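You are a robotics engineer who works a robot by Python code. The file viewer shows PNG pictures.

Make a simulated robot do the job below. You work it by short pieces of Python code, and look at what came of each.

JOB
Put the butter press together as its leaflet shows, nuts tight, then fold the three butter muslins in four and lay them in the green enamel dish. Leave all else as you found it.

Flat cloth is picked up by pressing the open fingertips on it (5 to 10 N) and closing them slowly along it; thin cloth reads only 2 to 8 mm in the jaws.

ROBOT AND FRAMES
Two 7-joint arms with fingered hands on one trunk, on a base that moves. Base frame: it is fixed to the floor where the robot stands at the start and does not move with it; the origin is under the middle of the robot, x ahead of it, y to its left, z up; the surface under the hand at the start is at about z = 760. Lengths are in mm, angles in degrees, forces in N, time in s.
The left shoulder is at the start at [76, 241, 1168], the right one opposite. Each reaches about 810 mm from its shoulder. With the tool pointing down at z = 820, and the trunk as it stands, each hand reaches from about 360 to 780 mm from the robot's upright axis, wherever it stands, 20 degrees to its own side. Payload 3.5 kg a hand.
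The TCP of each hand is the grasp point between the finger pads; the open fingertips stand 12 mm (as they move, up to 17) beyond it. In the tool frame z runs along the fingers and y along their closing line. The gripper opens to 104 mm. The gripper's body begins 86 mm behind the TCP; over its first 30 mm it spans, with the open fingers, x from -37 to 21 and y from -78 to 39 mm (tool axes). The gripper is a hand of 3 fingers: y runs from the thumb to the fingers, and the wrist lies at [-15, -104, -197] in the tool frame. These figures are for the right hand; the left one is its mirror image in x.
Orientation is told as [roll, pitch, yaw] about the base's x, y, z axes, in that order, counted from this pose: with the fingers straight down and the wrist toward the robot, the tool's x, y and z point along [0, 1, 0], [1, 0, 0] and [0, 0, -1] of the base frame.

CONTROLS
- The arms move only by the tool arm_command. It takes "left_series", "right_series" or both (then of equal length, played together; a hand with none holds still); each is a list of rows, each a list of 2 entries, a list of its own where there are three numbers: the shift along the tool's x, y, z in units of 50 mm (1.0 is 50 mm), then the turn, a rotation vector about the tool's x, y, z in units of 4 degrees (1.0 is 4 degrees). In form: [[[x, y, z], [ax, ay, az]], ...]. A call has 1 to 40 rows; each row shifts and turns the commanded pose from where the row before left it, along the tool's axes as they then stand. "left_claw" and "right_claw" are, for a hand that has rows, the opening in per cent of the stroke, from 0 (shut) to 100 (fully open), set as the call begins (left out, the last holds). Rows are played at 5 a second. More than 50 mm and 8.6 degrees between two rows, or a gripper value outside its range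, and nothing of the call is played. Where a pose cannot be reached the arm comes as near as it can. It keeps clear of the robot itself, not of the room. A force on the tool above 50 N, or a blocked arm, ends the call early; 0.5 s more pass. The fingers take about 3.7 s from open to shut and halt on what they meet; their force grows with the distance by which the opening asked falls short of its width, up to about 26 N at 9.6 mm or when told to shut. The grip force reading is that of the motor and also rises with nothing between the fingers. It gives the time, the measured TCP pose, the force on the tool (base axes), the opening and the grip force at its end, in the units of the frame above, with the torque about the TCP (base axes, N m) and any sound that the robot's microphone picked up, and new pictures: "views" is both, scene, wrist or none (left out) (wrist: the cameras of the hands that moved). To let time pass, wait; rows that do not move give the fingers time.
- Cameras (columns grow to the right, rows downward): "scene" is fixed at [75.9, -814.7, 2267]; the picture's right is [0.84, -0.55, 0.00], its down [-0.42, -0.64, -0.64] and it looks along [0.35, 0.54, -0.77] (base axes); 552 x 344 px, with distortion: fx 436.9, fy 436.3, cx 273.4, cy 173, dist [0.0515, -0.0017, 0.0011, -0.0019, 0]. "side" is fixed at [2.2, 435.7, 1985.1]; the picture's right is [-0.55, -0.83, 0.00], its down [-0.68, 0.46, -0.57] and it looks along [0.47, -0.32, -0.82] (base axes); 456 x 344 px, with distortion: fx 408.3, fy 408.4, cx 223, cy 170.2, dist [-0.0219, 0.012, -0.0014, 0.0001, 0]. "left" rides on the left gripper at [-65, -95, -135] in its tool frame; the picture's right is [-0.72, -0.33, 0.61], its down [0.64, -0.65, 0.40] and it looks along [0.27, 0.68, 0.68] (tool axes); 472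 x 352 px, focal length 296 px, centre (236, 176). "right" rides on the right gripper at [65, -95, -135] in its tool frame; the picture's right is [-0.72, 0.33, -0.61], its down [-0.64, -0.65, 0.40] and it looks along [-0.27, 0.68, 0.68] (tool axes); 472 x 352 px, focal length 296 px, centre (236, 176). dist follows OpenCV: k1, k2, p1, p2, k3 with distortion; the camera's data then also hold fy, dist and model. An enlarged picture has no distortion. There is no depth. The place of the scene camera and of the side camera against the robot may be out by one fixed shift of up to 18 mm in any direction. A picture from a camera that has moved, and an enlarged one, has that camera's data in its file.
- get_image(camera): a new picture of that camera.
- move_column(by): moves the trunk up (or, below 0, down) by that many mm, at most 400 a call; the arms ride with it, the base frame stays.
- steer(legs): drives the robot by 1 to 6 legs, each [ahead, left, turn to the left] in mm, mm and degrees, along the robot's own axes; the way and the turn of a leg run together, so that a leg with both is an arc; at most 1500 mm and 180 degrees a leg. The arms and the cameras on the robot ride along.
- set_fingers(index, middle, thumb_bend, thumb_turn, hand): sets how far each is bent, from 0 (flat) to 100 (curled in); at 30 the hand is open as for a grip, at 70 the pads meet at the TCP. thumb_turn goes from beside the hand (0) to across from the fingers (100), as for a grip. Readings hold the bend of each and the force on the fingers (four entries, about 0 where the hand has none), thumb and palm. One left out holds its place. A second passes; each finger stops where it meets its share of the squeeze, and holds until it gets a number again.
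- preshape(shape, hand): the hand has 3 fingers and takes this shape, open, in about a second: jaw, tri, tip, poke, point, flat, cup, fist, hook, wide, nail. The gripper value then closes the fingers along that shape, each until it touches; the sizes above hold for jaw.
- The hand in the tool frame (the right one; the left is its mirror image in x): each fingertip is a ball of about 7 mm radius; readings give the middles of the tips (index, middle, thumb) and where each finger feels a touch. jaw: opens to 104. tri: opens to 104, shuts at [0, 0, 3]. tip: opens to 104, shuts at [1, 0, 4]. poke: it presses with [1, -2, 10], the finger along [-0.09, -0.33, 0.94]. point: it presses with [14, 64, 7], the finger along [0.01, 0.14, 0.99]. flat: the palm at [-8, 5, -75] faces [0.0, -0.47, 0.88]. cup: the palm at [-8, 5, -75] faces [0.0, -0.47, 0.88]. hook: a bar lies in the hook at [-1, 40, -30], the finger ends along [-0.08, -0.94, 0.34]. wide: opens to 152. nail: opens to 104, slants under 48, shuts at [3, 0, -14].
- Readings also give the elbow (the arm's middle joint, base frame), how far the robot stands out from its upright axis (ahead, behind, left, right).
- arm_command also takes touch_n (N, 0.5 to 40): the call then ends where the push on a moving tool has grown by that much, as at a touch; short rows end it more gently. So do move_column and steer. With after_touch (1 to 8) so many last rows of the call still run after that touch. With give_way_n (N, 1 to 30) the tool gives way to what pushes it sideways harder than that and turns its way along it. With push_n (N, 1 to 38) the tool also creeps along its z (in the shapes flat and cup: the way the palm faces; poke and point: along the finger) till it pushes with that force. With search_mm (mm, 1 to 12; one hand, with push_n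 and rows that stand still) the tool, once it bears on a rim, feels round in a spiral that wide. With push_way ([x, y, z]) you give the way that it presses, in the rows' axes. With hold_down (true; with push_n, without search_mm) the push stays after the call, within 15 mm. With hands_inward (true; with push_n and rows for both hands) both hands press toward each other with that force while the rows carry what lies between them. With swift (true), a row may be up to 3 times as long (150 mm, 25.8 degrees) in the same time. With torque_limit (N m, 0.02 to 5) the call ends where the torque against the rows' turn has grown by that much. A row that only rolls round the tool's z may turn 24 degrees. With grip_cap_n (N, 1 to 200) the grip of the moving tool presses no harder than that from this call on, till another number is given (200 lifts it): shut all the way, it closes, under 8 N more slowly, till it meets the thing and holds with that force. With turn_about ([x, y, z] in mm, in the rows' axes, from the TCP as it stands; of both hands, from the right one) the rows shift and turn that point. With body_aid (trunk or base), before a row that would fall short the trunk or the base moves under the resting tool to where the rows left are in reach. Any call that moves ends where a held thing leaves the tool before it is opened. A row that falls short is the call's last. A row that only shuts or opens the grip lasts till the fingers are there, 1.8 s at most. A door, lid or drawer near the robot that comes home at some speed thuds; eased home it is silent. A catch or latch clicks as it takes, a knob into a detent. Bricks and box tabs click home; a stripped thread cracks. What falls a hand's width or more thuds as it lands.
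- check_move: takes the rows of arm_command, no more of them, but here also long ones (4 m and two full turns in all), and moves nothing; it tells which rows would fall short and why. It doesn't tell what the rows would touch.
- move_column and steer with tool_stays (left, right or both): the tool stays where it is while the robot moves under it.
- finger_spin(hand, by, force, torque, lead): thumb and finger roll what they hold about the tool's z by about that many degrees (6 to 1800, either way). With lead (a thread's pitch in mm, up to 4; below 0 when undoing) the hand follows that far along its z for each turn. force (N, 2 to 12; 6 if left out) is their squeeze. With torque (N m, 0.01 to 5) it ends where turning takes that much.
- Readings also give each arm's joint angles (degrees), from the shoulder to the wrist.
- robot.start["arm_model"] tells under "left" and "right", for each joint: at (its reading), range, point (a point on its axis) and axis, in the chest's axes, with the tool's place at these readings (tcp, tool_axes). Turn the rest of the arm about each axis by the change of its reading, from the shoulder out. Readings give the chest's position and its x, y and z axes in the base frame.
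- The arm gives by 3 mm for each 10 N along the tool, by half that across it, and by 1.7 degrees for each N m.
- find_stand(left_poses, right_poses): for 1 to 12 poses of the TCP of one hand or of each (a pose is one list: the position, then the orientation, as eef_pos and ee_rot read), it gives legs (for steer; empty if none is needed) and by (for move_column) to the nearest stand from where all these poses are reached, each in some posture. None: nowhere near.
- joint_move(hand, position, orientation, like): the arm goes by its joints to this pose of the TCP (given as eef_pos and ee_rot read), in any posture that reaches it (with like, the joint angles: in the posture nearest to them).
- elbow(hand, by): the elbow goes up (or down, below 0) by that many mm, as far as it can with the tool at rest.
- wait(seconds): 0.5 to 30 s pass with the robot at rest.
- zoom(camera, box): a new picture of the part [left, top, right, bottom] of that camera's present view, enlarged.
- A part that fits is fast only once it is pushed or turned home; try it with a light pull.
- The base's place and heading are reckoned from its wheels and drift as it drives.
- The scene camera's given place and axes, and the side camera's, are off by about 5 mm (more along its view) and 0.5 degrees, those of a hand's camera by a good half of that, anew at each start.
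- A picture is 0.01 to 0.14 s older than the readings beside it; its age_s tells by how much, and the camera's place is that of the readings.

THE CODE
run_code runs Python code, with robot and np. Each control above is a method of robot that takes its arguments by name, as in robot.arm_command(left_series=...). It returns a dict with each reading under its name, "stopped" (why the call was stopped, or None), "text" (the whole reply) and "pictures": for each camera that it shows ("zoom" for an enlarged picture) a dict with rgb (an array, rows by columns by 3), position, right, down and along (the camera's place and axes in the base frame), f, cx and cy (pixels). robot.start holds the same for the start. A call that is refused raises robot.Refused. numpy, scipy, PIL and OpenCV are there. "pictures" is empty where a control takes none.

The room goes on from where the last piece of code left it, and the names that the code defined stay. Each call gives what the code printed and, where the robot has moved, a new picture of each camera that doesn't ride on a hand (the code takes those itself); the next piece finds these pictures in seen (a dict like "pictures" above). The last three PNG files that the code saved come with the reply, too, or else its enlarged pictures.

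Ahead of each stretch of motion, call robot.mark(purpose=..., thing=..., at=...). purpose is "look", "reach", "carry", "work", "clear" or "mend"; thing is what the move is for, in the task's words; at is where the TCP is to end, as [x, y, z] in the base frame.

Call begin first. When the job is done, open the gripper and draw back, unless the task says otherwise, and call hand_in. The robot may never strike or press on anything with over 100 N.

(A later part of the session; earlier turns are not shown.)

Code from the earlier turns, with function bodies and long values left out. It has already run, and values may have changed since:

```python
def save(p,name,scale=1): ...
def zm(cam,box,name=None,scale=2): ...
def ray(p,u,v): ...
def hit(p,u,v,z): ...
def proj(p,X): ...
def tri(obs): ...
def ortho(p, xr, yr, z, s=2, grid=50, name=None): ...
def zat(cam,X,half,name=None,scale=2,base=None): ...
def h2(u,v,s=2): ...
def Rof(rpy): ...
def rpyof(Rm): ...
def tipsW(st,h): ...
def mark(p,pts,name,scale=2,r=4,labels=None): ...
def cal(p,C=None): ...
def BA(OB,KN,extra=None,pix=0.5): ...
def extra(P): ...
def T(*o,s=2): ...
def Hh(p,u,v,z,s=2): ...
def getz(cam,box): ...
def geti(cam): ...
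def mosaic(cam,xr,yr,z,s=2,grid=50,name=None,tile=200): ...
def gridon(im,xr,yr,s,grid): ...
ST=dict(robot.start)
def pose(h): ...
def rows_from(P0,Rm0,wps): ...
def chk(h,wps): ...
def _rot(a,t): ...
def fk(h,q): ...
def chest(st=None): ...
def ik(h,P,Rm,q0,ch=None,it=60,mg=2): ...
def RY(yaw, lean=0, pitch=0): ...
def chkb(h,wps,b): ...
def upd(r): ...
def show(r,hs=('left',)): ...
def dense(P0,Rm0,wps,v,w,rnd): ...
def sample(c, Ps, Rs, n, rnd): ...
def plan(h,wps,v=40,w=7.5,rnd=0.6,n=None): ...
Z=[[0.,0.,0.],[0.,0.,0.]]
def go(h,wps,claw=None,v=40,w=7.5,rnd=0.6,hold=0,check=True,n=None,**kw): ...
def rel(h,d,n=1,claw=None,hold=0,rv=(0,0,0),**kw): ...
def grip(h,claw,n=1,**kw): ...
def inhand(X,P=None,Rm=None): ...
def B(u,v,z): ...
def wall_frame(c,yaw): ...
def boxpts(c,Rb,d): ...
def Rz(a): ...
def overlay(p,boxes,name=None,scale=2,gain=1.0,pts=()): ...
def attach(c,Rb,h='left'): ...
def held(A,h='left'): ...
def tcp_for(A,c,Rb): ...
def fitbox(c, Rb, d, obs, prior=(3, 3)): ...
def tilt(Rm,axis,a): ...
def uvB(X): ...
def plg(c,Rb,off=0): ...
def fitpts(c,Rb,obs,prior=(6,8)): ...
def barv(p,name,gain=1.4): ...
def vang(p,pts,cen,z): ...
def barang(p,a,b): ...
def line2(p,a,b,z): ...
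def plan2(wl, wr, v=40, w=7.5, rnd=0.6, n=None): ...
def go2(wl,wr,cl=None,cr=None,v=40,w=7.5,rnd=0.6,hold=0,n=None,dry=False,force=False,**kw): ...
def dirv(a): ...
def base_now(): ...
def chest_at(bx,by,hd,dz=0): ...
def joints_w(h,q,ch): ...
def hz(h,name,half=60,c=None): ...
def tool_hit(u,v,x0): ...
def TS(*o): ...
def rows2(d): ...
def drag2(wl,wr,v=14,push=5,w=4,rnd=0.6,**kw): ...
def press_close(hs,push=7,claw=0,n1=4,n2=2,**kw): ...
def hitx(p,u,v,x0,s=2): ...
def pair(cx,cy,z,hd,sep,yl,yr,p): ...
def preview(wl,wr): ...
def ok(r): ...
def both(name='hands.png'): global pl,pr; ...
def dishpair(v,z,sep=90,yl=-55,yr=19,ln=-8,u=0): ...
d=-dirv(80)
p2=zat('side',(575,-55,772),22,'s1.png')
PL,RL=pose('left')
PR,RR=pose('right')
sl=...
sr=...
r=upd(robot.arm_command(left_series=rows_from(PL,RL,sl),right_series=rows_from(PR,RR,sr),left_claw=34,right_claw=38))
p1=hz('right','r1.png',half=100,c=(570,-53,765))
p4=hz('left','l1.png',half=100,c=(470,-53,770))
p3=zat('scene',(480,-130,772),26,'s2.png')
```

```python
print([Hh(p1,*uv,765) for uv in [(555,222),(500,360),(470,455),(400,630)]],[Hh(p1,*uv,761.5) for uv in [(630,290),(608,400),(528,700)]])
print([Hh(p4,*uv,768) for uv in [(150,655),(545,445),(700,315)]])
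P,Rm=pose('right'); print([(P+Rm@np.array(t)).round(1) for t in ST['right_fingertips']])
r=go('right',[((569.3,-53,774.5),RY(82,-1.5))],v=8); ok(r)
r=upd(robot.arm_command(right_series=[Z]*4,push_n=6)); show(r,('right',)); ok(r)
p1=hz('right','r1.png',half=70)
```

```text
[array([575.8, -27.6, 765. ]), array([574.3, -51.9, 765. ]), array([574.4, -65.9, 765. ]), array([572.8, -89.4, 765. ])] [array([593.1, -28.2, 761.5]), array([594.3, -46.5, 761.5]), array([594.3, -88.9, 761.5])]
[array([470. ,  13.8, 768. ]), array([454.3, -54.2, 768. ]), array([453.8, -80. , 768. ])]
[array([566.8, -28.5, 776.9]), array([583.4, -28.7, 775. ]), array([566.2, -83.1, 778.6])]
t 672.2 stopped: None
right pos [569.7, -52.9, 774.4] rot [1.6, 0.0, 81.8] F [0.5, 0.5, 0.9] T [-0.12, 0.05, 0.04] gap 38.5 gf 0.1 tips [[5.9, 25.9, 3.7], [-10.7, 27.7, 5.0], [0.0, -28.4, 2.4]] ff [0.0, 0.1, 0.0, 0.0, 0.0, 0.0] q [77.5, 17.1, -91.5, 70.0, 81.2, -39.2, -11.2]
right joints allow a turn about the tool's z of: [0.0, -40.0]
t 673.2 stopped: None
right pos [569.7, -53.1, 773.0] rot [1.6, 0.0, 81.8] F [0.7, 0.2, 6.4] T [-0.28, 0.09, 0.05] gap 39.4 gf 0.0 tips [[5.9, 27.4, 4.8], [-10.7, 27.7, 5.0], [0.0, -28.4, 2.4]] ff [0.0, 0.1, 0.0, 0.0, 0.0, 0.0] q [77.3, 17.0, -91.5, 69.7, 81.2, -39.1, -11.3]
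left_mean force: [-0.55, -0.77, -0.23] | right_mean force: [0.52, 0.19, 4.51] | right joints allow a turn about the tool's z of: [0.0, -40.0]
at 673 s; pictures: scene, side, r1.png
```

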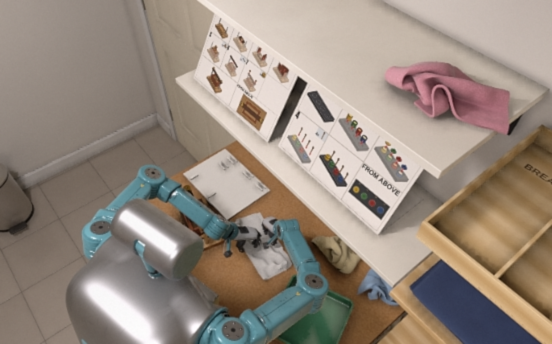

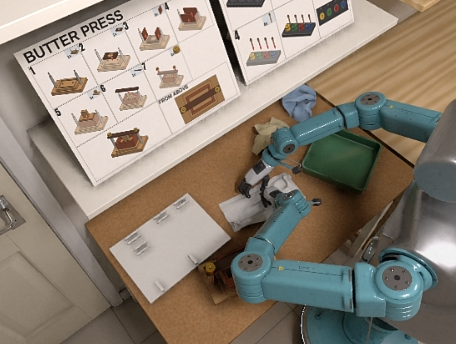

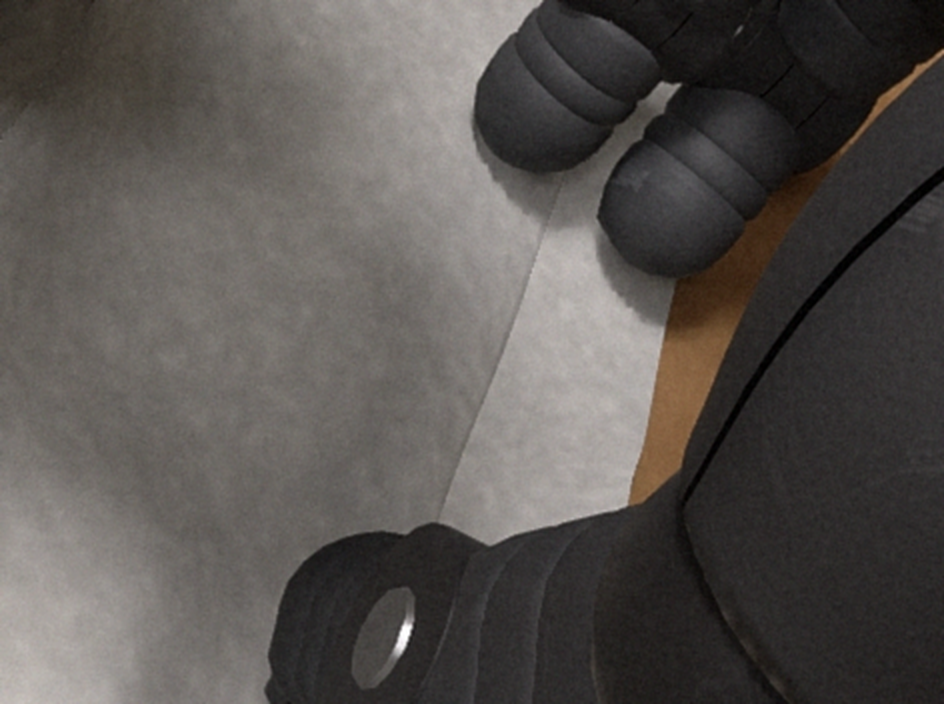

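```python
L=[]
for i in range(12):
    q=robot.get_image(camera='right')
    if 'right_ft_torque' not in q: print(q.keys()); break
    L.append(list(q['right_ft_force'])+list(q['right_ft_torque']))
L=np.array(L); print(L.mean(0).round(3),L.std(0).round(3)); print(q['text'][:1500])
```

```text
dict_keys(['stopped', 'text', 'taken', 'pictures'])
code223:6: RuntimeWarning: Mean of empty slice.
  L=np.array(L); print(L.mean(0).round(3),L.std(0).round(3)); print(q['text'][:1500])
numpy/_core/_methods.py:144: RuntimeWarning: invalid value encountered in scalar divide
  ret = ret.dtype.type(ret / rcount)
numpy/_core/_methods.py:222: RuntimeWarning: Degrees of freedom <= 0 for slice
  ret = _var(a, axis=axis, dtype=dtype, out=out, ddof=ddof,
numpy/_core/_methods.py:180: RuntimeWarning: invalid value encountered in divide
  arrmean = um.true_divide(arrmean, div, out=arrmean,
numpy/_core/_methods.py:214: RuntimeWarning: invalid value encountered in scalar divide
  ret = ret.dtype.type(ret / rcount)
nan nan
taken
at 673 s; pictures: none, as the robot has not moved
```

```python
PR,RR=pose('right')
r=upd(robot.arm_command(right_series=rows_from(PR,RR,[(PR,RY(82,-1.5,-1.3))])+[Z]*2,push_n=7)); show(r,('right',)); ok(r); print(r.get('right_touch'))
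```

```text
t 674.3 stopped: None
right pos [570.1, -52.8, 773.0] rot [1.4, 1.0, 82.1] F [-0.7, 1.1, 5.7] T [0.0, -0.02, 0.01] gap 40.9 gf 0.0 tips [[6.1, 26.1, 4.5], [-10.7, 27.7, 5.0], [0.8, -26.4, 2.3]] ff [0.1, 0.0, 0.1, 0.1, 0.0, 0.0] q [77.7, 16.2, -91.6, 68.9, 81.4, -40.3, -11.7]
left_mean force: [-0.56, -0.75, -0.15] | right_mean force: [-0.45, 0.52, 6.34] | right joints allow a turn about the tool's z of: [90.0, -40.0]
None
at 674 s; pictures: scene, side
```

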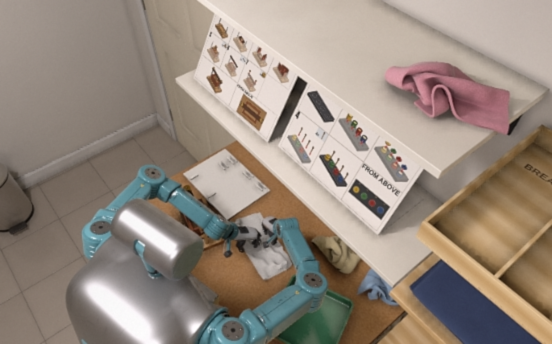

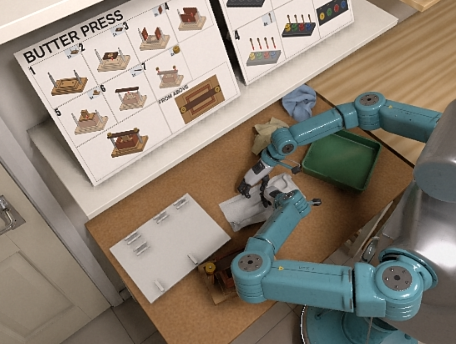

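```python
r=upd(robot.arm_command(right_series=[Z]*2,right_claw=0,push_n=5.5)); show(r,('right',)); ok(r)
p1=hz('right','r1.png',half=90)
p2=zat('side',(575,-55,772),20,'s1.png'); p2['cam']='side'
```

```text
t 677.3 stopped: None
right pos [569.9, -52.1, 773.1] rot [1.5, 1.2, 82.1] F [-0.6, 0.7, 5.3] T [-0.06, 0.01, 0.0] gap 0.0 gf 26.3 tips [[5.7, 5.2, 5.2], [-10.7, -2.8, 2.6], [-0.4, -1.9, 1.4]] ff [0.0, 0.1, 0.0, 0.0, 0.1, 0.0] q [77.7, 16.0, -91.6, 68.6, 81.5, -40.5, -11.8]
left_mean force: [-0.55, -0.82, -0.18] | right_mean force: [-0.19, 0.7, 4.75] | right joints allow a turn about the tool's z of: [90.0, -40.0]
at 677 s; pictures: scene, side, r1.png, s1.png
```

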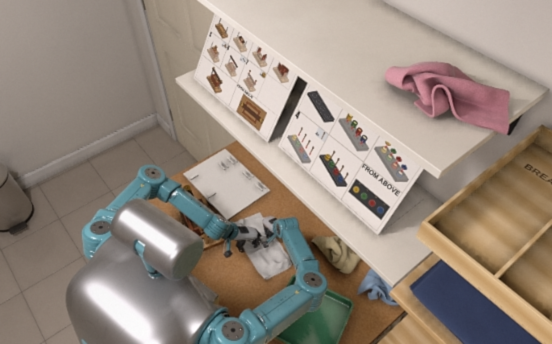

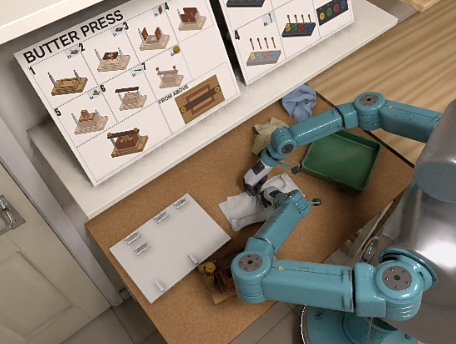

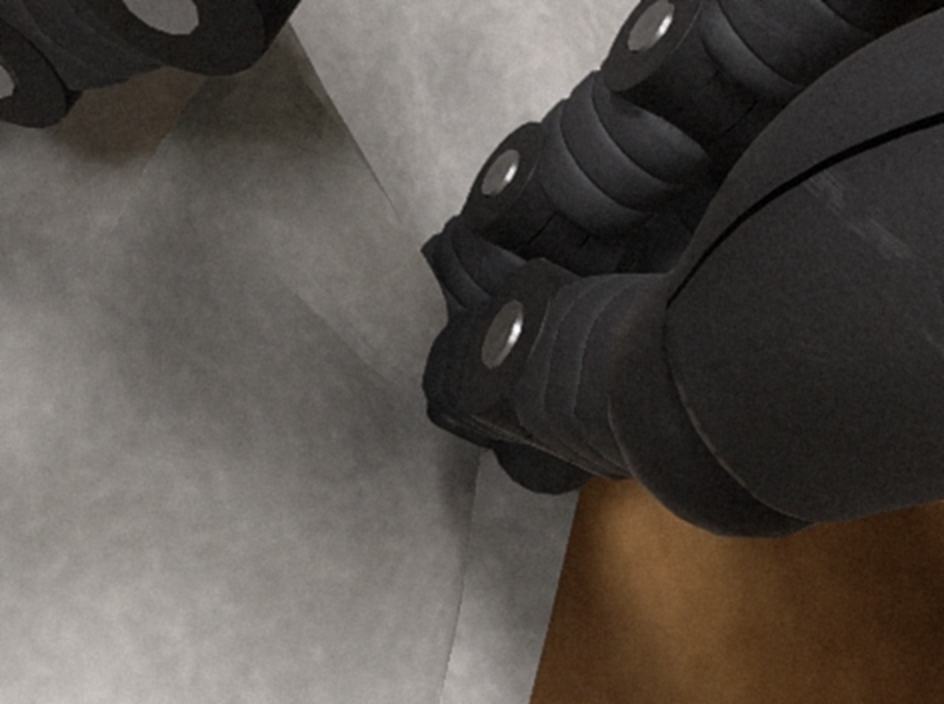

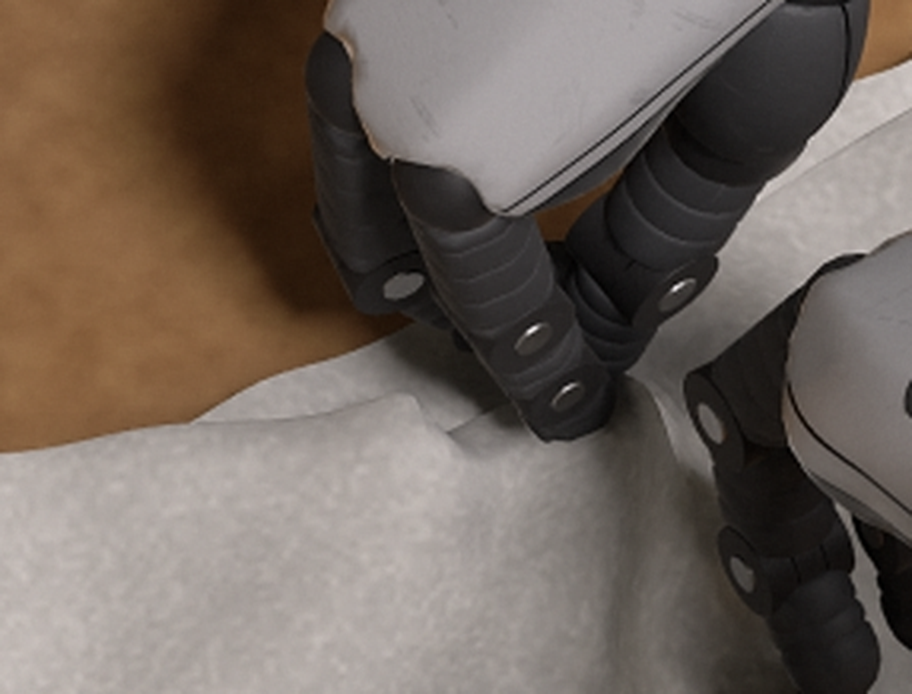

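```python
b=mosaic('side',(420,660),(-240,140),762,s=2.5,grid=50,name='m_side.png')
b=mosaic('scene',(420,660),(-240,140),762,s=2.5,grid=50,name='m_scene.png')
both()
```

```text
at 677 s; pictures: m_side.png, m_scene.png, hands.png
```

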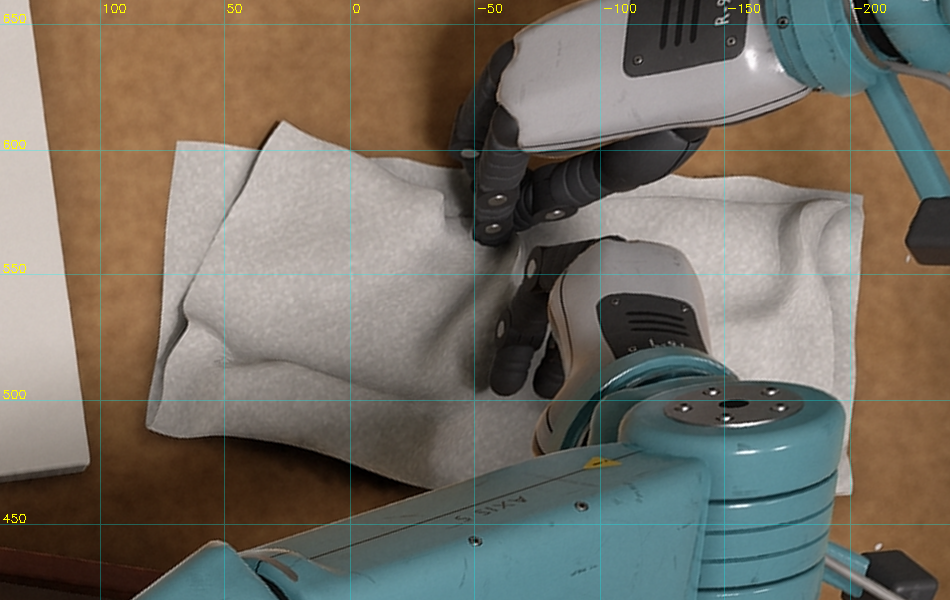

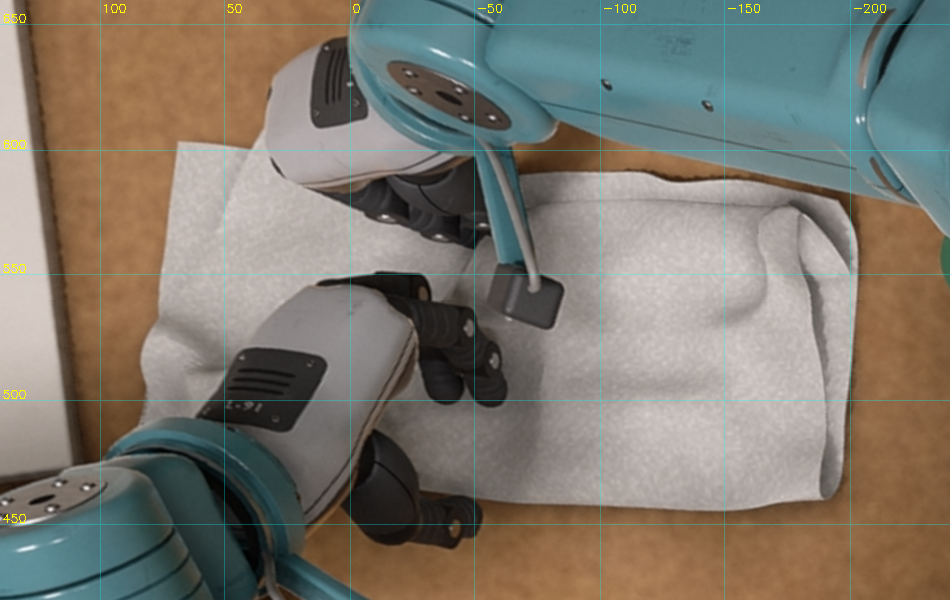

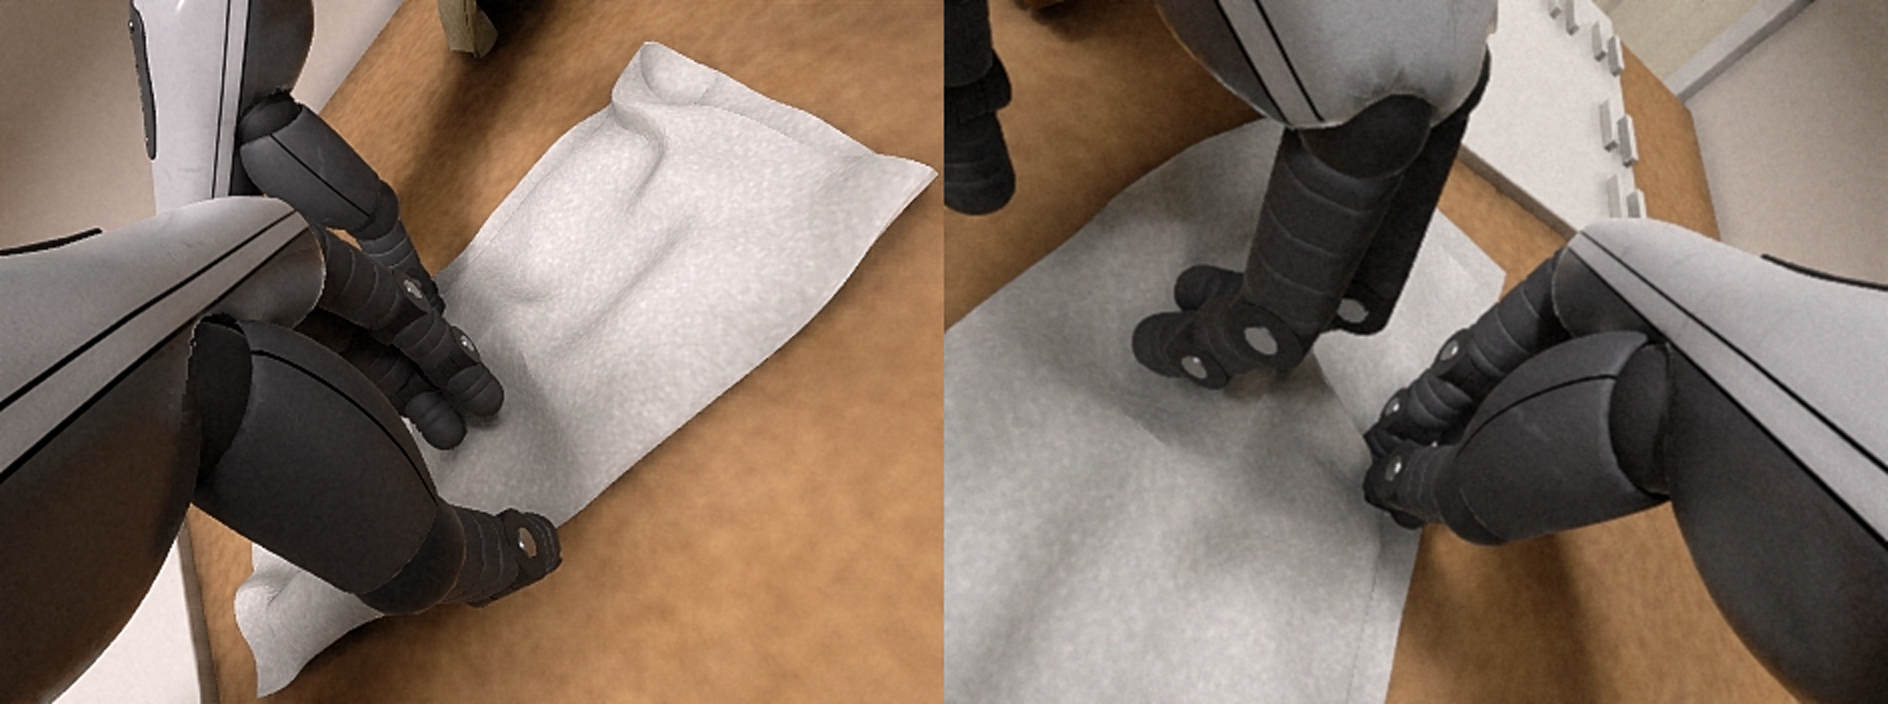

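```python
robot.mark(purpose='mend',thing='grey butter muslin',at=[586,-53,780])
PR,RR=pose('right')
r=upd(robot.arm_command(right_series=rows_from(PR,RR,[(PR+[-1,0,3],RR),(PR+[-5,0,4],RR),(PR+[-9,0,3],RR)]))); ok(r)
PR,RR=pose('right')
sr=[(PR+[0,0,-1],RR),(PR+[0,1,-1.5],RR),(PR+[0,2,-1.5],RR),(PR+[0,3,-1.5],RR),(PR+[0,4,2],RR),(PR+[3,3,14],RR),(PR+[13,1,20],RY(85,0,-1)),(PR+[24,-1,18],RY(88,0,-1))]
r=upd(robot.arm_command(right_series=rows_from(PR,RR,sr),right_claw=34)); show(r,('right',))
p1=hz('right','r1.png',half=110,c=(580,-53,765))
b=mosaic('side',(420,660),(-240,140),762,s=2.5,grid=50,name='m_side.png')
```

```text
t 681.1 stopped: None
right pos [584.6, -54.4, 791.4] rot [0.2, 0.7, 88.1] F [0.2, 0.1, 0.1] T [-0.04, 0.05, 0.01] gap 34.0 gf 0.0 tips [[6.0, 25.4, 4.5], [-10.9, 24.6, 3.7], [-0.6, -24.7, 3.2]] ff [0.0, 0.0, 0.0, 0.1, 0.1, 0.0] q [78.6, 15.9, -88.2, 65.6, 88.0, -44.2, -24.8]
right joints allow a turn about the tool's z of: [130.0, -30.0]
at 681 s; pictures: scene, side, r1.png, m_side.png
```

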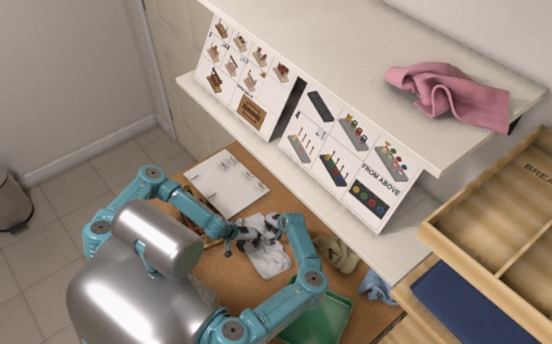

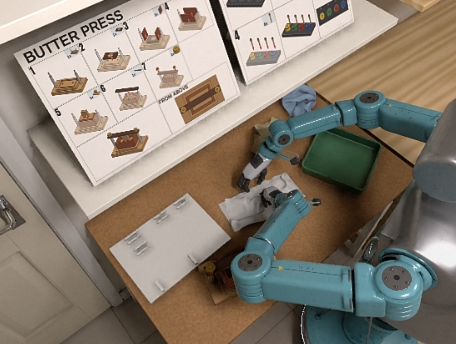

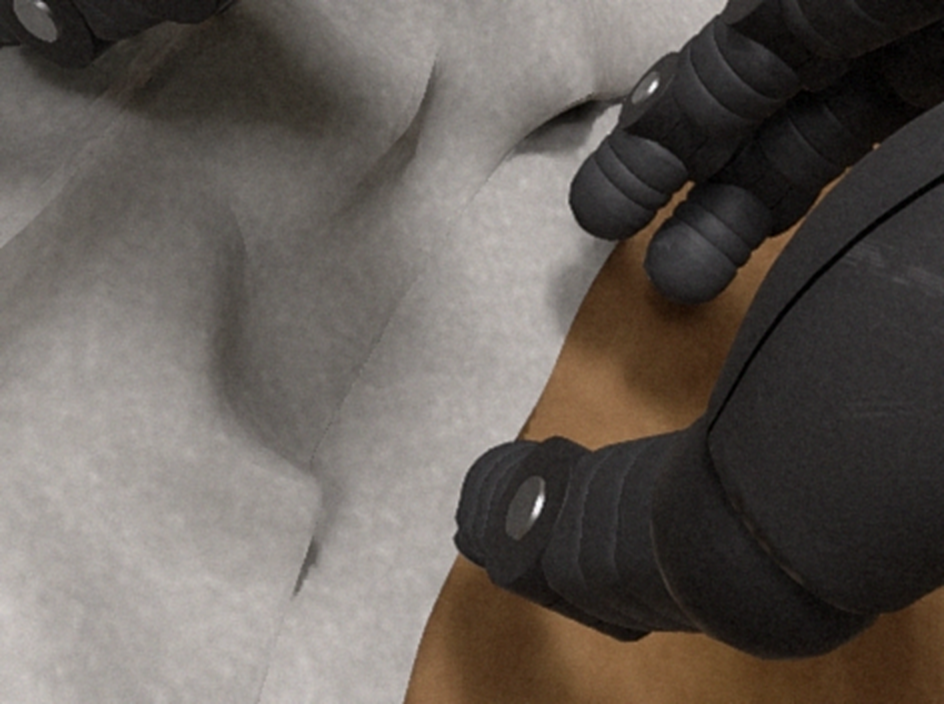

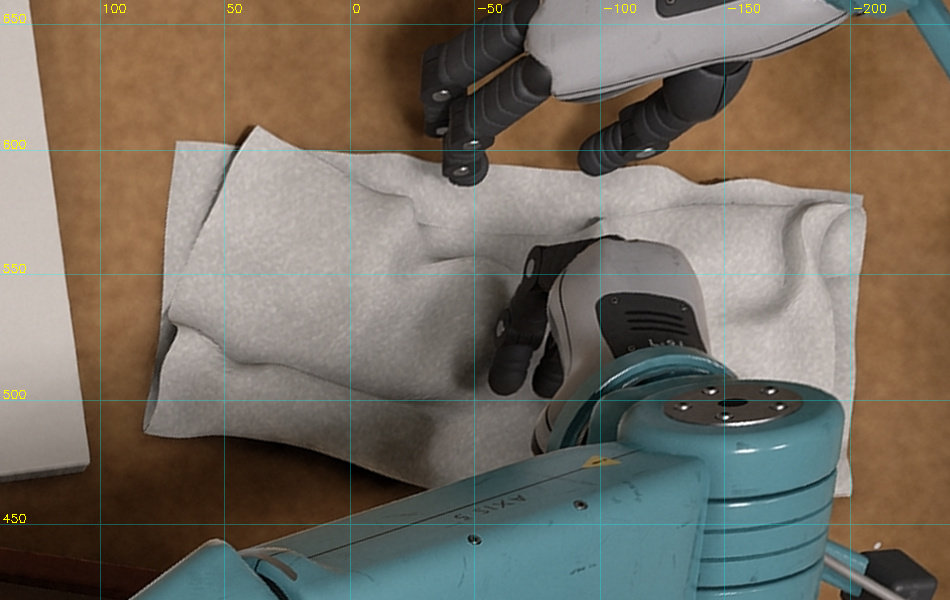

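```python
print([Hh(p1,*uv,764) for uv in [(490,180),(400,300),(315,460),(262,700)]],[Hh(p1,*uv,761.5) for uv in [(615,245),(545,390),(455,560),(405,700)]])
r=go('right',[((580,-57,784),RY(88,0,-0.6)),((579.5,-57,774),RY(88,0,-0.6))],v=10); ok(r)
r=upd(robot.arm_command(right_series=[Z]*4,push_n=6)); show(r,('right',)); ok(r)
p0=hz('right','r0.png',half=70)
```

```text
[array([569.8, -24.9, 764. ]), array([566.2, -52.4, 764. ]), array([566.6, -79.5, 764. ]), array([ 575.4, -107.7,  764. ])] [array([596.6, -17.7, 761.5]), array([595.2, -49. , 761.5]), array([592.7, -79.5, 761.5]), array([594.3, -98.7, 761.5])]
t 682.3 stopped: None
right pos [579.1, -57.0, 773.9] rot [0.1, 0.8, 88.0] F [-0.3, 0.2, 0.5] T [-0.06, -0.05, -0.01] gap 34.0 gf 0.0 tips [[6.0, 25.4, 4.5], [-10.9, 24.6, 3.7], [-0.6, -24.7, 3.2]] ff [0.1, 0.1, 0.0, 0.1, 0.1, 0.1] q [76.7, 15.8, -88.7, 65.4, 86.8, -42.6, -24.9]
right joints allow a turn about the tool's z of: [130.0, -30.0]
t 683.6 stopped: None
right pos [579.7, -56.3, 772.1] rot [0.0, 0.5, 88.1] F [0.9, -0.1, 6.0] T [-0.14, -0.01, 0.05] gap 35.3 gf 0.0 tips [[6.0, 23.7, 4.8], [-10.8, 24.1, 4.3], [0.5, -25.9, 3.3]] ff [0.1, 0.0, 0.0, 0.0, 0.0, 0.0] q [76.3, 15.6, -88.4, 64.8, 86.9, -42.3, -25.7]
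left_mean force: [-0.58, -0.82, -0.08] | right_mean force: [0.16, 0.18, 4.26] | right joints allow a turn about the tool's z of: [130.0, -30.0]
at 684 s; pictures: scene, side, r0.png
```

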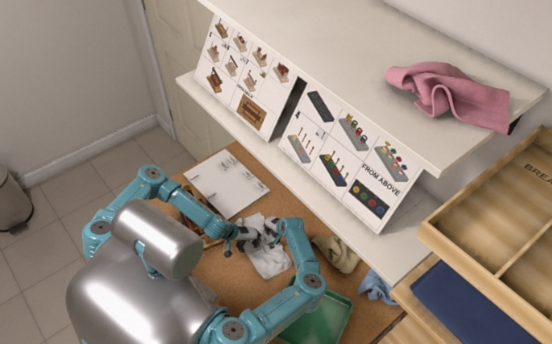

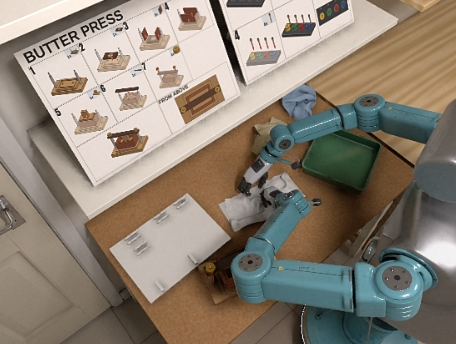

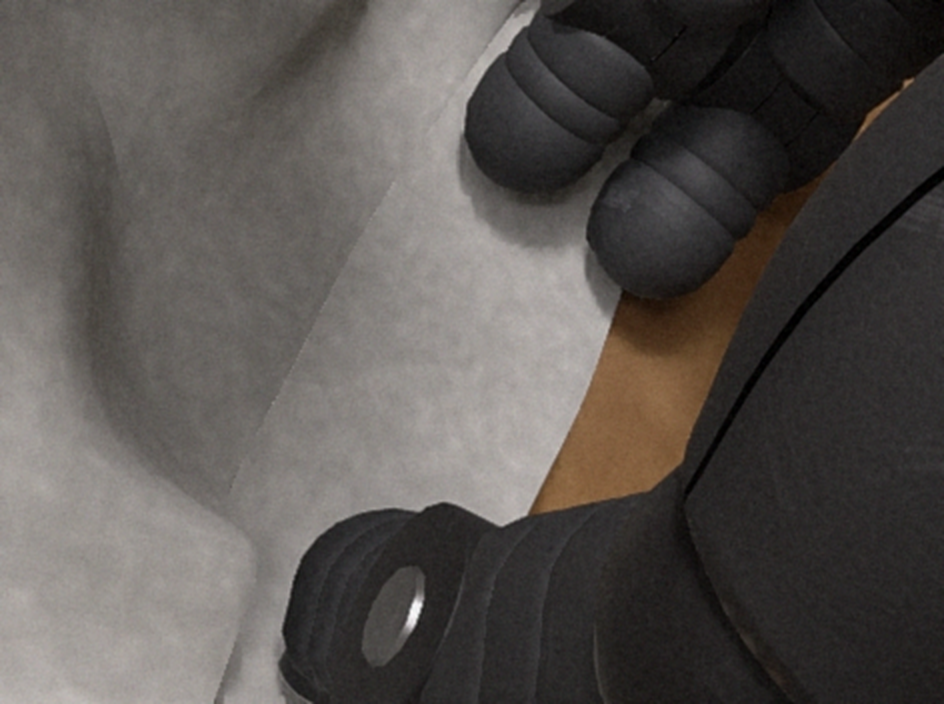

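```python
r=upd(robot.arm_command(right_series=[Z]*2,right_claw=0,push_n=5.5)); show(r,('right',)); ok(r)
p1=hz('right','r1.png',half=90)
p2=zat('side',(575,-55,772),20,'s1.png'); p2['cam']='side'
p4=hz('left','l1.png',half=100,c=(470,-53,770))
```

```text
t 686.9 stopped: None
right pos [580.4, -56.2, 770.8] rot [-0.1, 0.6, 88.0] F [1.0, 0.0, 7.5] T [-0.02, -0.02, -0.01] gap 0.0 gf 25.9 tips [[3.4, 4.5, 3.4], [-9.9, -3.0, 3.0], [1.3, -7.9, 1.2]] ff [0.6, 0.1, 0.0, 0.0, 0.0, 0.0] q [76.2, 15.4, -88.4, 64.4, 86.8, -42.3, -25.8]
left_mean force: [-0.77, -0.42, 0.61] | right_mean force: [0.34, -0.01, 5.91] | right_touch: [[6.3, 6.3, 8.7], -, -] | right joints allow a turn about the tool's z of: [90.0, -30.0]
at 687 s; pictures: scene, side, r1.png, s1.png, l1.png
```

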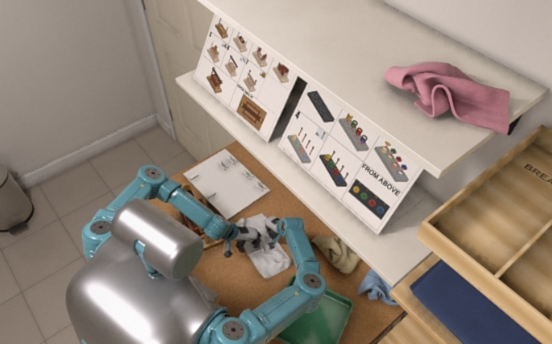

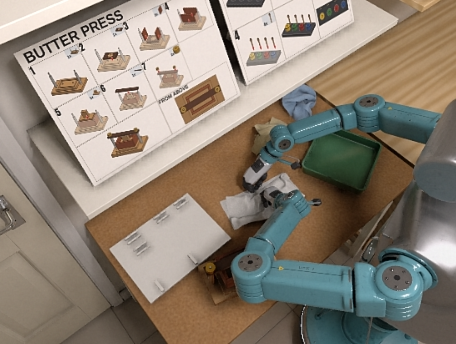

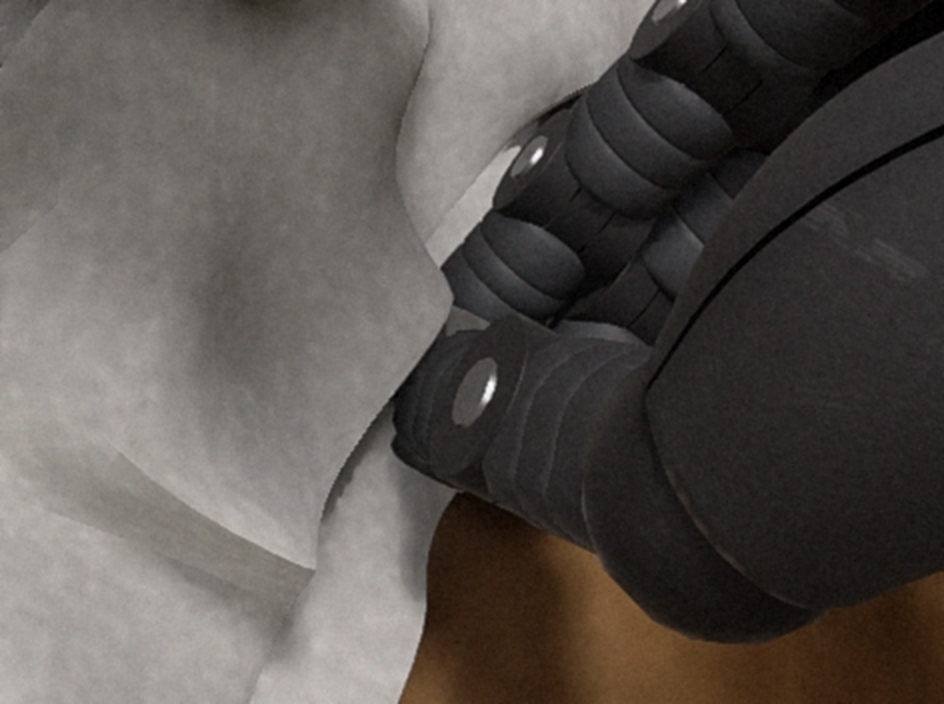

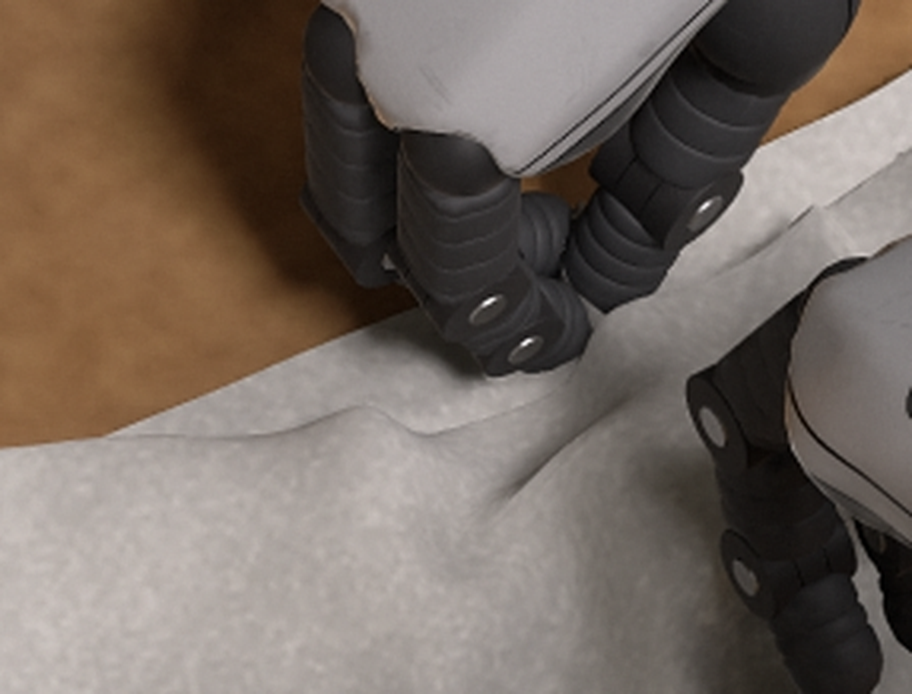

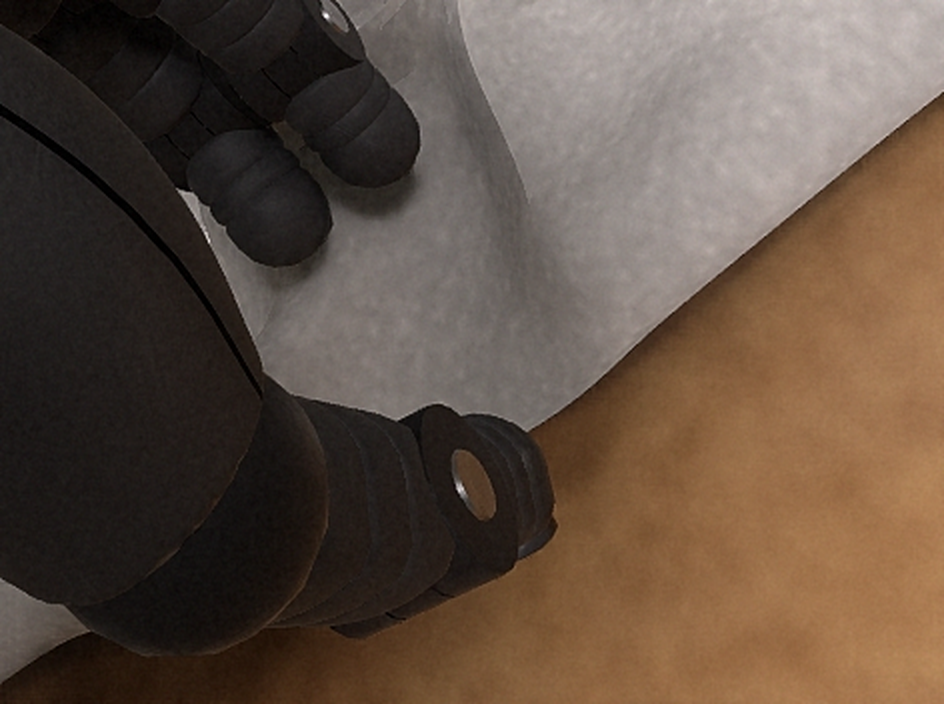

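```python
robot.mark(purpose='reach',thing='grey butter muslin',at=[482,-58,772])
print([Hh(p4,*uv,768) for uv in [(530,430),(580,395),(700,290)]])
r=go('left',[((470,-57,773.5),RY(-4,0,2.5))],v=9); ok(r)
r=upd(robot.arm_command(left_series=[Z]*3,push_n=4)); show(r,('left',)); ok(r)
PL,RL=pose('left'); d=dirv(-4)
sl=[(PL+d*min(13,2.2*(i+1)),RL) for i in range(8)]
r=upd(robot.arm_command(left_series=rows_from(PL,RL,sl),left_claw=0,push_n=4)); show(r,('left','right')); ok(r)
p4=hz('left','l1.png',half=90)
p1=hz('right','r1.png',half=200,c=(520,-55,770))
```

```text
[array([457.2, -53.5, 768. ]), array([456.3, -61.6, 768. ]), array([456.3, -81.8, 768. ])]
t 688.3 stopped: None
left pos [469.7, -56.9, 773.2] rot [-0.2, -2.3, -4.5] F [-0.3, 0.0, 0.4] T [0.05, 0.0, 0.0] gap 34.0 gf 0.0 tips [[-5.9, 25.3, 4.0], [11.6, 24.5, 4.1], [0.2, -25.6, 3.8]] ff [0.0, 0.0, 0.1, 0.1, 0.0, 0.0] q [78.1, 28.4, -104.8, 110.9, 22.4, -62.0, 80.3]
right_touch: [[6.6, 6.7, 10.1], -, -] | left joints allow a turn about the tool's z of: [50.0, -100.0]
t 689.1 stopped: None
left pos [469.7, -57.3, 772.5] rot [-0.3, -2.3, -4.5] F [-0.9, 0.4, 4.6] T [0.04, 0.08, -0.01] gap 34.4 gf 0.1 tips [[-5.9, 25.3, 4.0], [11.6, 24.5, 4.1], [0.2, -25.6, 3.8]] ff [0.0, 0.0, 0.1, 0.1, 3.9, 0.0] q [78.0, 28.4, -104.8, 110.7, 22.4, -61.9, 80.2]
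left_mean force: [-0.74, 0.06, 2.46] | left_touch: [-, -, [-2.6, -28.7, 11.9]] | right_mean force: [1.53, 0.33, 6.96] | right_touch: [[6.6, 5.9, 10.2], -, -] | left joints allow a turn about the tool's z of: [50.0, -100.0]
t 691.2 stopped: None
left pos [483.0, -58.3, 772.5] rot [-0.2, -2.3, -4.5] F [-0.9, -0.7, 1.6] T [0.13, -0.08, 0.08] gap 0.0 gf 23.1 tips [[-6.3, 2.6, 3.7], [10.9, -0.5, 4.3], [0.9, -6.4, 4.1]] ff [0.0, 0.1, 0.0, 0.0, 0.1, 0.0] q [78.3, 27.0, -104.1, 107.8, 23.7, -60.6, 78.9]
right pos [580.6, -56.1, 771.1] rot [-0.1, 0.5, 88.0] F [1.5, 0.5, 7.3] T [-0.06, -0.01, -0.01] gap 0.0 gf 26.1 tips [[3.4, 4.5, 3.4], [-9.9, -3.0, 3.0], [0.7, -8.6, 2.7]] ff [0.4, 0.0, 0.1, 0.1, 0.0, 0.0] q [76.2, 15.4, -88.3, 64.4, 86.9, -42.3, -25.9]
left_mean force: [-1.63, -0.39, 2.06] | right_mean force: [1.6, 0.3, 7.08] | right_touch: [[7.6, 6.1, 10.3], -, -] | left joints allow a turn about the tool's z of: [50.0, -90.0]
at 692 s; pictures: scene, side, l1.png, r1.png
```

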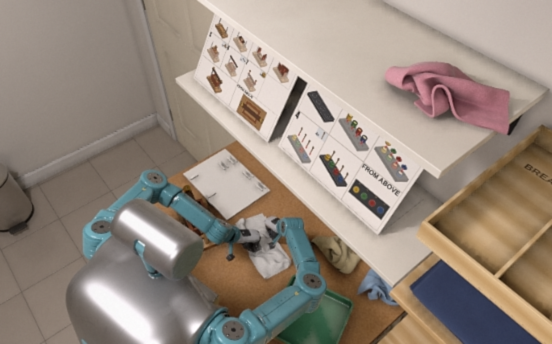

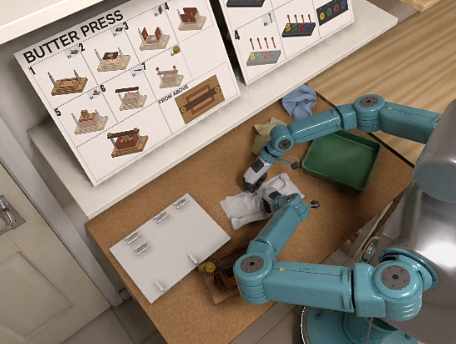

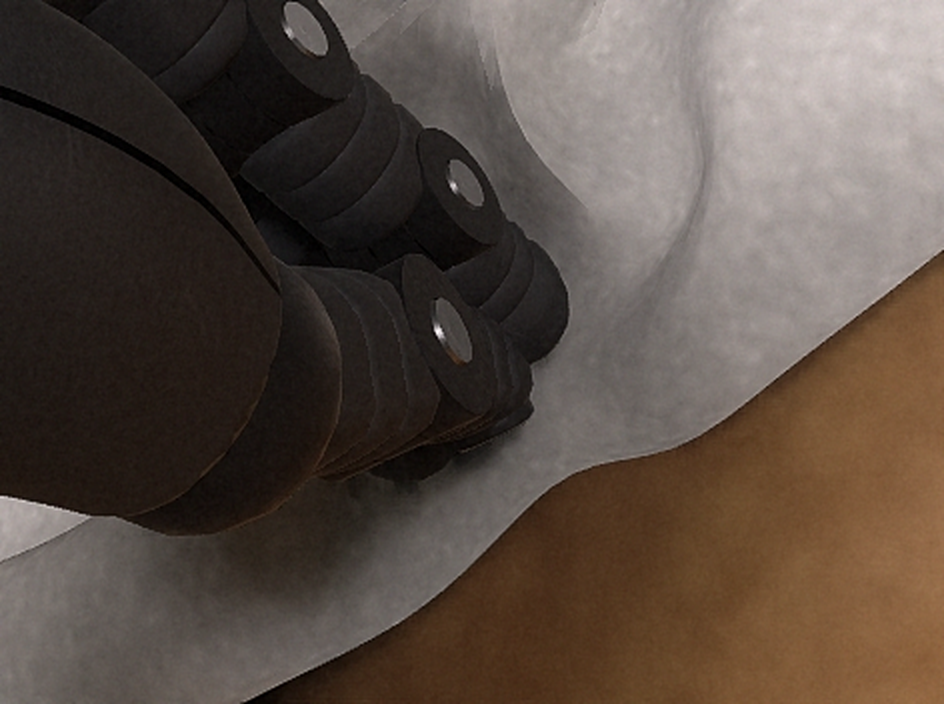

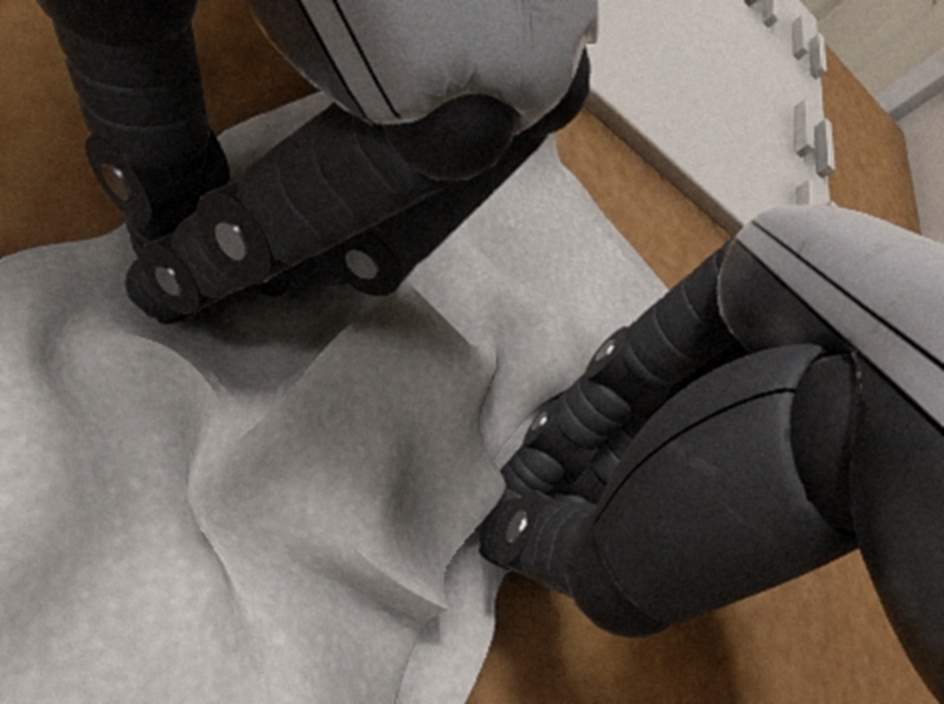

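```python
wl=[((478,-58,808),RY(-10)),((470,-58,815),RY(-55)),((467,-58,800),RY(-97)),((467,-58,773),RY(-97))]
preview(wl,None)
print(robot.check_move(left_series=plan('left',wl,26,8,0.5,None))['text'])
DCt=np.array([507.5,-398,0])
def lay(phi,s,z,sep=108,yl=-97,yr=88):
    # pair line at angle phi (left near, right far); s along the lay direction phi-90
    c=DCt+dirv(phi-90)*s+[0,0,z]
    return (c-dirv(phi)*sep/2,RY(yl+phi)),(c+dirv(phi)*sep/2,RY(yr+phi))
for hd,bx,by in [(19.6,44,-247),(5,44,-247),(-5,44,-247),(-12,44,-247),(0,55,-300),(-5,55,-290)]:
    ch=chest_at(bx,by,hd); print('base',hd,bx,by)
    for phi,yr in ((29,72),(15,80)):
        out=[]
        ql,qr=ST['left_joint angles'],ST['right_joint angles']
        for s,z in ((-170,915),(-40,860),(62,780)):
            a,b=lay(phi,s,z,yl=-85,yr=yr)
            ql,e1,r1,_=ik('left',*a,ql,ch); qr,e2,r2,_=ik('right',*b,qr,ch); out.append((round(e1),round(e2)))
        print('  phi',phi,out,ql.round(0),qr.round(0))
```

```text
left [478 -58 808] [  85.   29. -104.  112.   34.  -59.   72.] 0.0 0.0 [[250.0, 211.0, 1083.0], [378.0, -25.0, 1005.0]]
left [470 -58 815] [ 106.   25. -129.  101.   90.  -17.   -0.] 0.0 0.0 [[270.0, 203.0, 1177.0], [422.0, 36.0, 1012.0]]
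left [467 -58 800] [  89.   22. -105.   79.  123.  -54.  -77.] 0.0 0.0 [[276.0, 186.0, 1099.0], [495.0, 44.0, 997.0]]
left [467 -58 773] [  86.   21. -106.   75.  122.  -53.  -80.] 0.0 0.0 [[277.0, 179.0, 1083.0], [495.0, 44.0, 970.0]]
every row is in reach
left fingertips at the last pose, as now bent (base frame): [[460.0, -59.0, 768.0], [479.0, -57.0, 769.0], [469.0, -56.0, 770.0]]
base 19.6 44 -247
  phi 29 [(0, 0), (0, 0), (145, 0)] [ 58. -21. -87.  54.  43. -53.  14.] [ 70.  68. -86.  85. 122. -55. -84.]
  phi 15 [(0, 0), (0, 0), (140, 0)] [ 68. -21. -97.  53.  61. -46.   5.] [ 68.  73. -86.  89. 122. -50. -80.]
base 5 44 -247
  phi 29 [(0, 0), (0, 0), (22, 0)] [ 74. -21. -98.  55.  52. -45.  29.] [ 73.  42. -81.  67. 114. -66. -83.]
  phi 15 [(0, 0), (0, 0), (0, 0)] [ 76. -21. -99.  56.  67. -41.   8.] [ 72.  47. -80.  74. 113. -61. -78.]
base -5 44 -247
  phi 29 [(0, 0), (0, 0), (0, 0)] [  81.  -10. -105.   69.   50.  -44.   47.] [ 76.  21. -80.  48. 111. -73. -90.]
  phi 15 [(0, 0), (0, 0), (0, 0)] [  87.   -9. -111.   71.   63.  -34.   32.] [ 75.  28. -80.  57. 110. -68. -82.]
base -12 44 -247
  phi 29 [(8, 0), (0, 0), (0, 0)] [ 78.   0. -98.  78.  42. -51.  51.] [  79.    0.  -80.   19.  111.  -80. -103.]
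  phi 15 [(0, 0), (0, 0), (0, 0)] [  87.    1. -110.   81.   54.  -37.   43.] [ 77.  13. -79.  40. 110. -73. -89.]
base 0 55 -300
  phi 29 [(3, 0), (0, 0), (0, 0)] [  81.   -6. -105.   78.   47.  -45.   47.] [ 75.  29. -82.  64. 109. -65. -78.]
  phi 15 [(0, 0), (0, 0), (0, 0)] [  89.   -6. -114.   81.   60.  -33.   35.] [ 73.  35. -81.  72. 107. -60. -71.]
base -5 55 -290
  phi 29 [(11, 0), (0, 0), (0, 0)] [ 77.  -0. -99.  82.  42. -51.  47.] [ 76.  20. -81.  55. 109. -69. -82.]
  phi 15 [(0, 0), (0, 0), (0, 0)] [  88.   -0. -112.   85.   54.  -36.   41.] [ 74.  27. -81.  64. 107. -64. -75.]
at 692 s; pictures: scene, side
```

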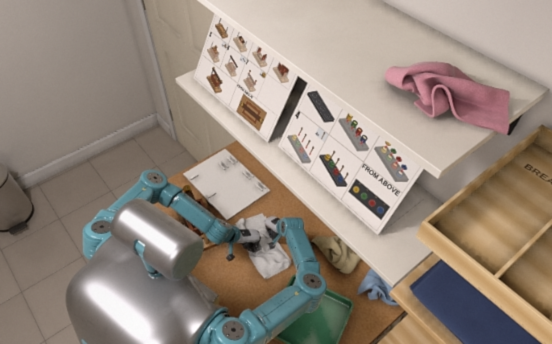

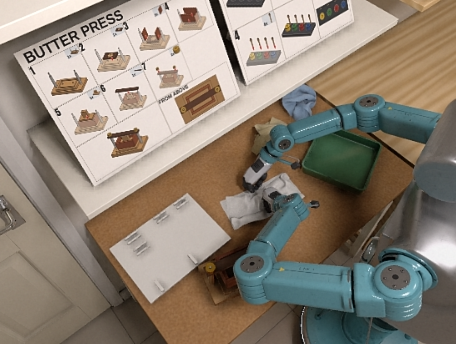

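```python
robot.mark(purpose='mend',thing='grey butter muslin',at=[467,-58,773])
PL,RL=pose('left')
wl=[(PL+[-1,0,14],RL),((476,-58,812),RY(-22)),((470,-58,816),RY(-62)),((467,-58,800),RY(-96))]
r=go('left',wl,claw=34,v=22,w=8,rnd=0.5); ok(r); print(r['left_elbow'])
p4=hz('left','l1.png',half=130,c=(475,-58,768))
p3=zat('scene',(440,-20,830),48,'s2.png'); p3['cam']='scene'
```

```text
t 695.3 stopped: None
left pos [466.9, -58.0, 798.5] rot [0.0, 0.1, -95.8] F [0.0, -0.6, 0.6] T [0.16, 0.01, -0.02] gap 33.7 gf 0.1 tips [[-5.7, 25.0, 4.1], [11.0, 25.0, 3.7], [0.4, -24.6, 3.0]] ff [0.0, 0.0, 0.0, 0.0, 0.0, 0.0] q [87.7, 22.7, -104.1, 79.0, 120.6, -54.0, -75.0]
right_touch: [[6.8, 5.8, 9.8], -, -] | left joints allow a turn about the tool's z of: [90.0, -30.0]
[274.0, 188.0, 1095.0]
at 695 s; pictures: scene, side, l1.png, s2.png
```

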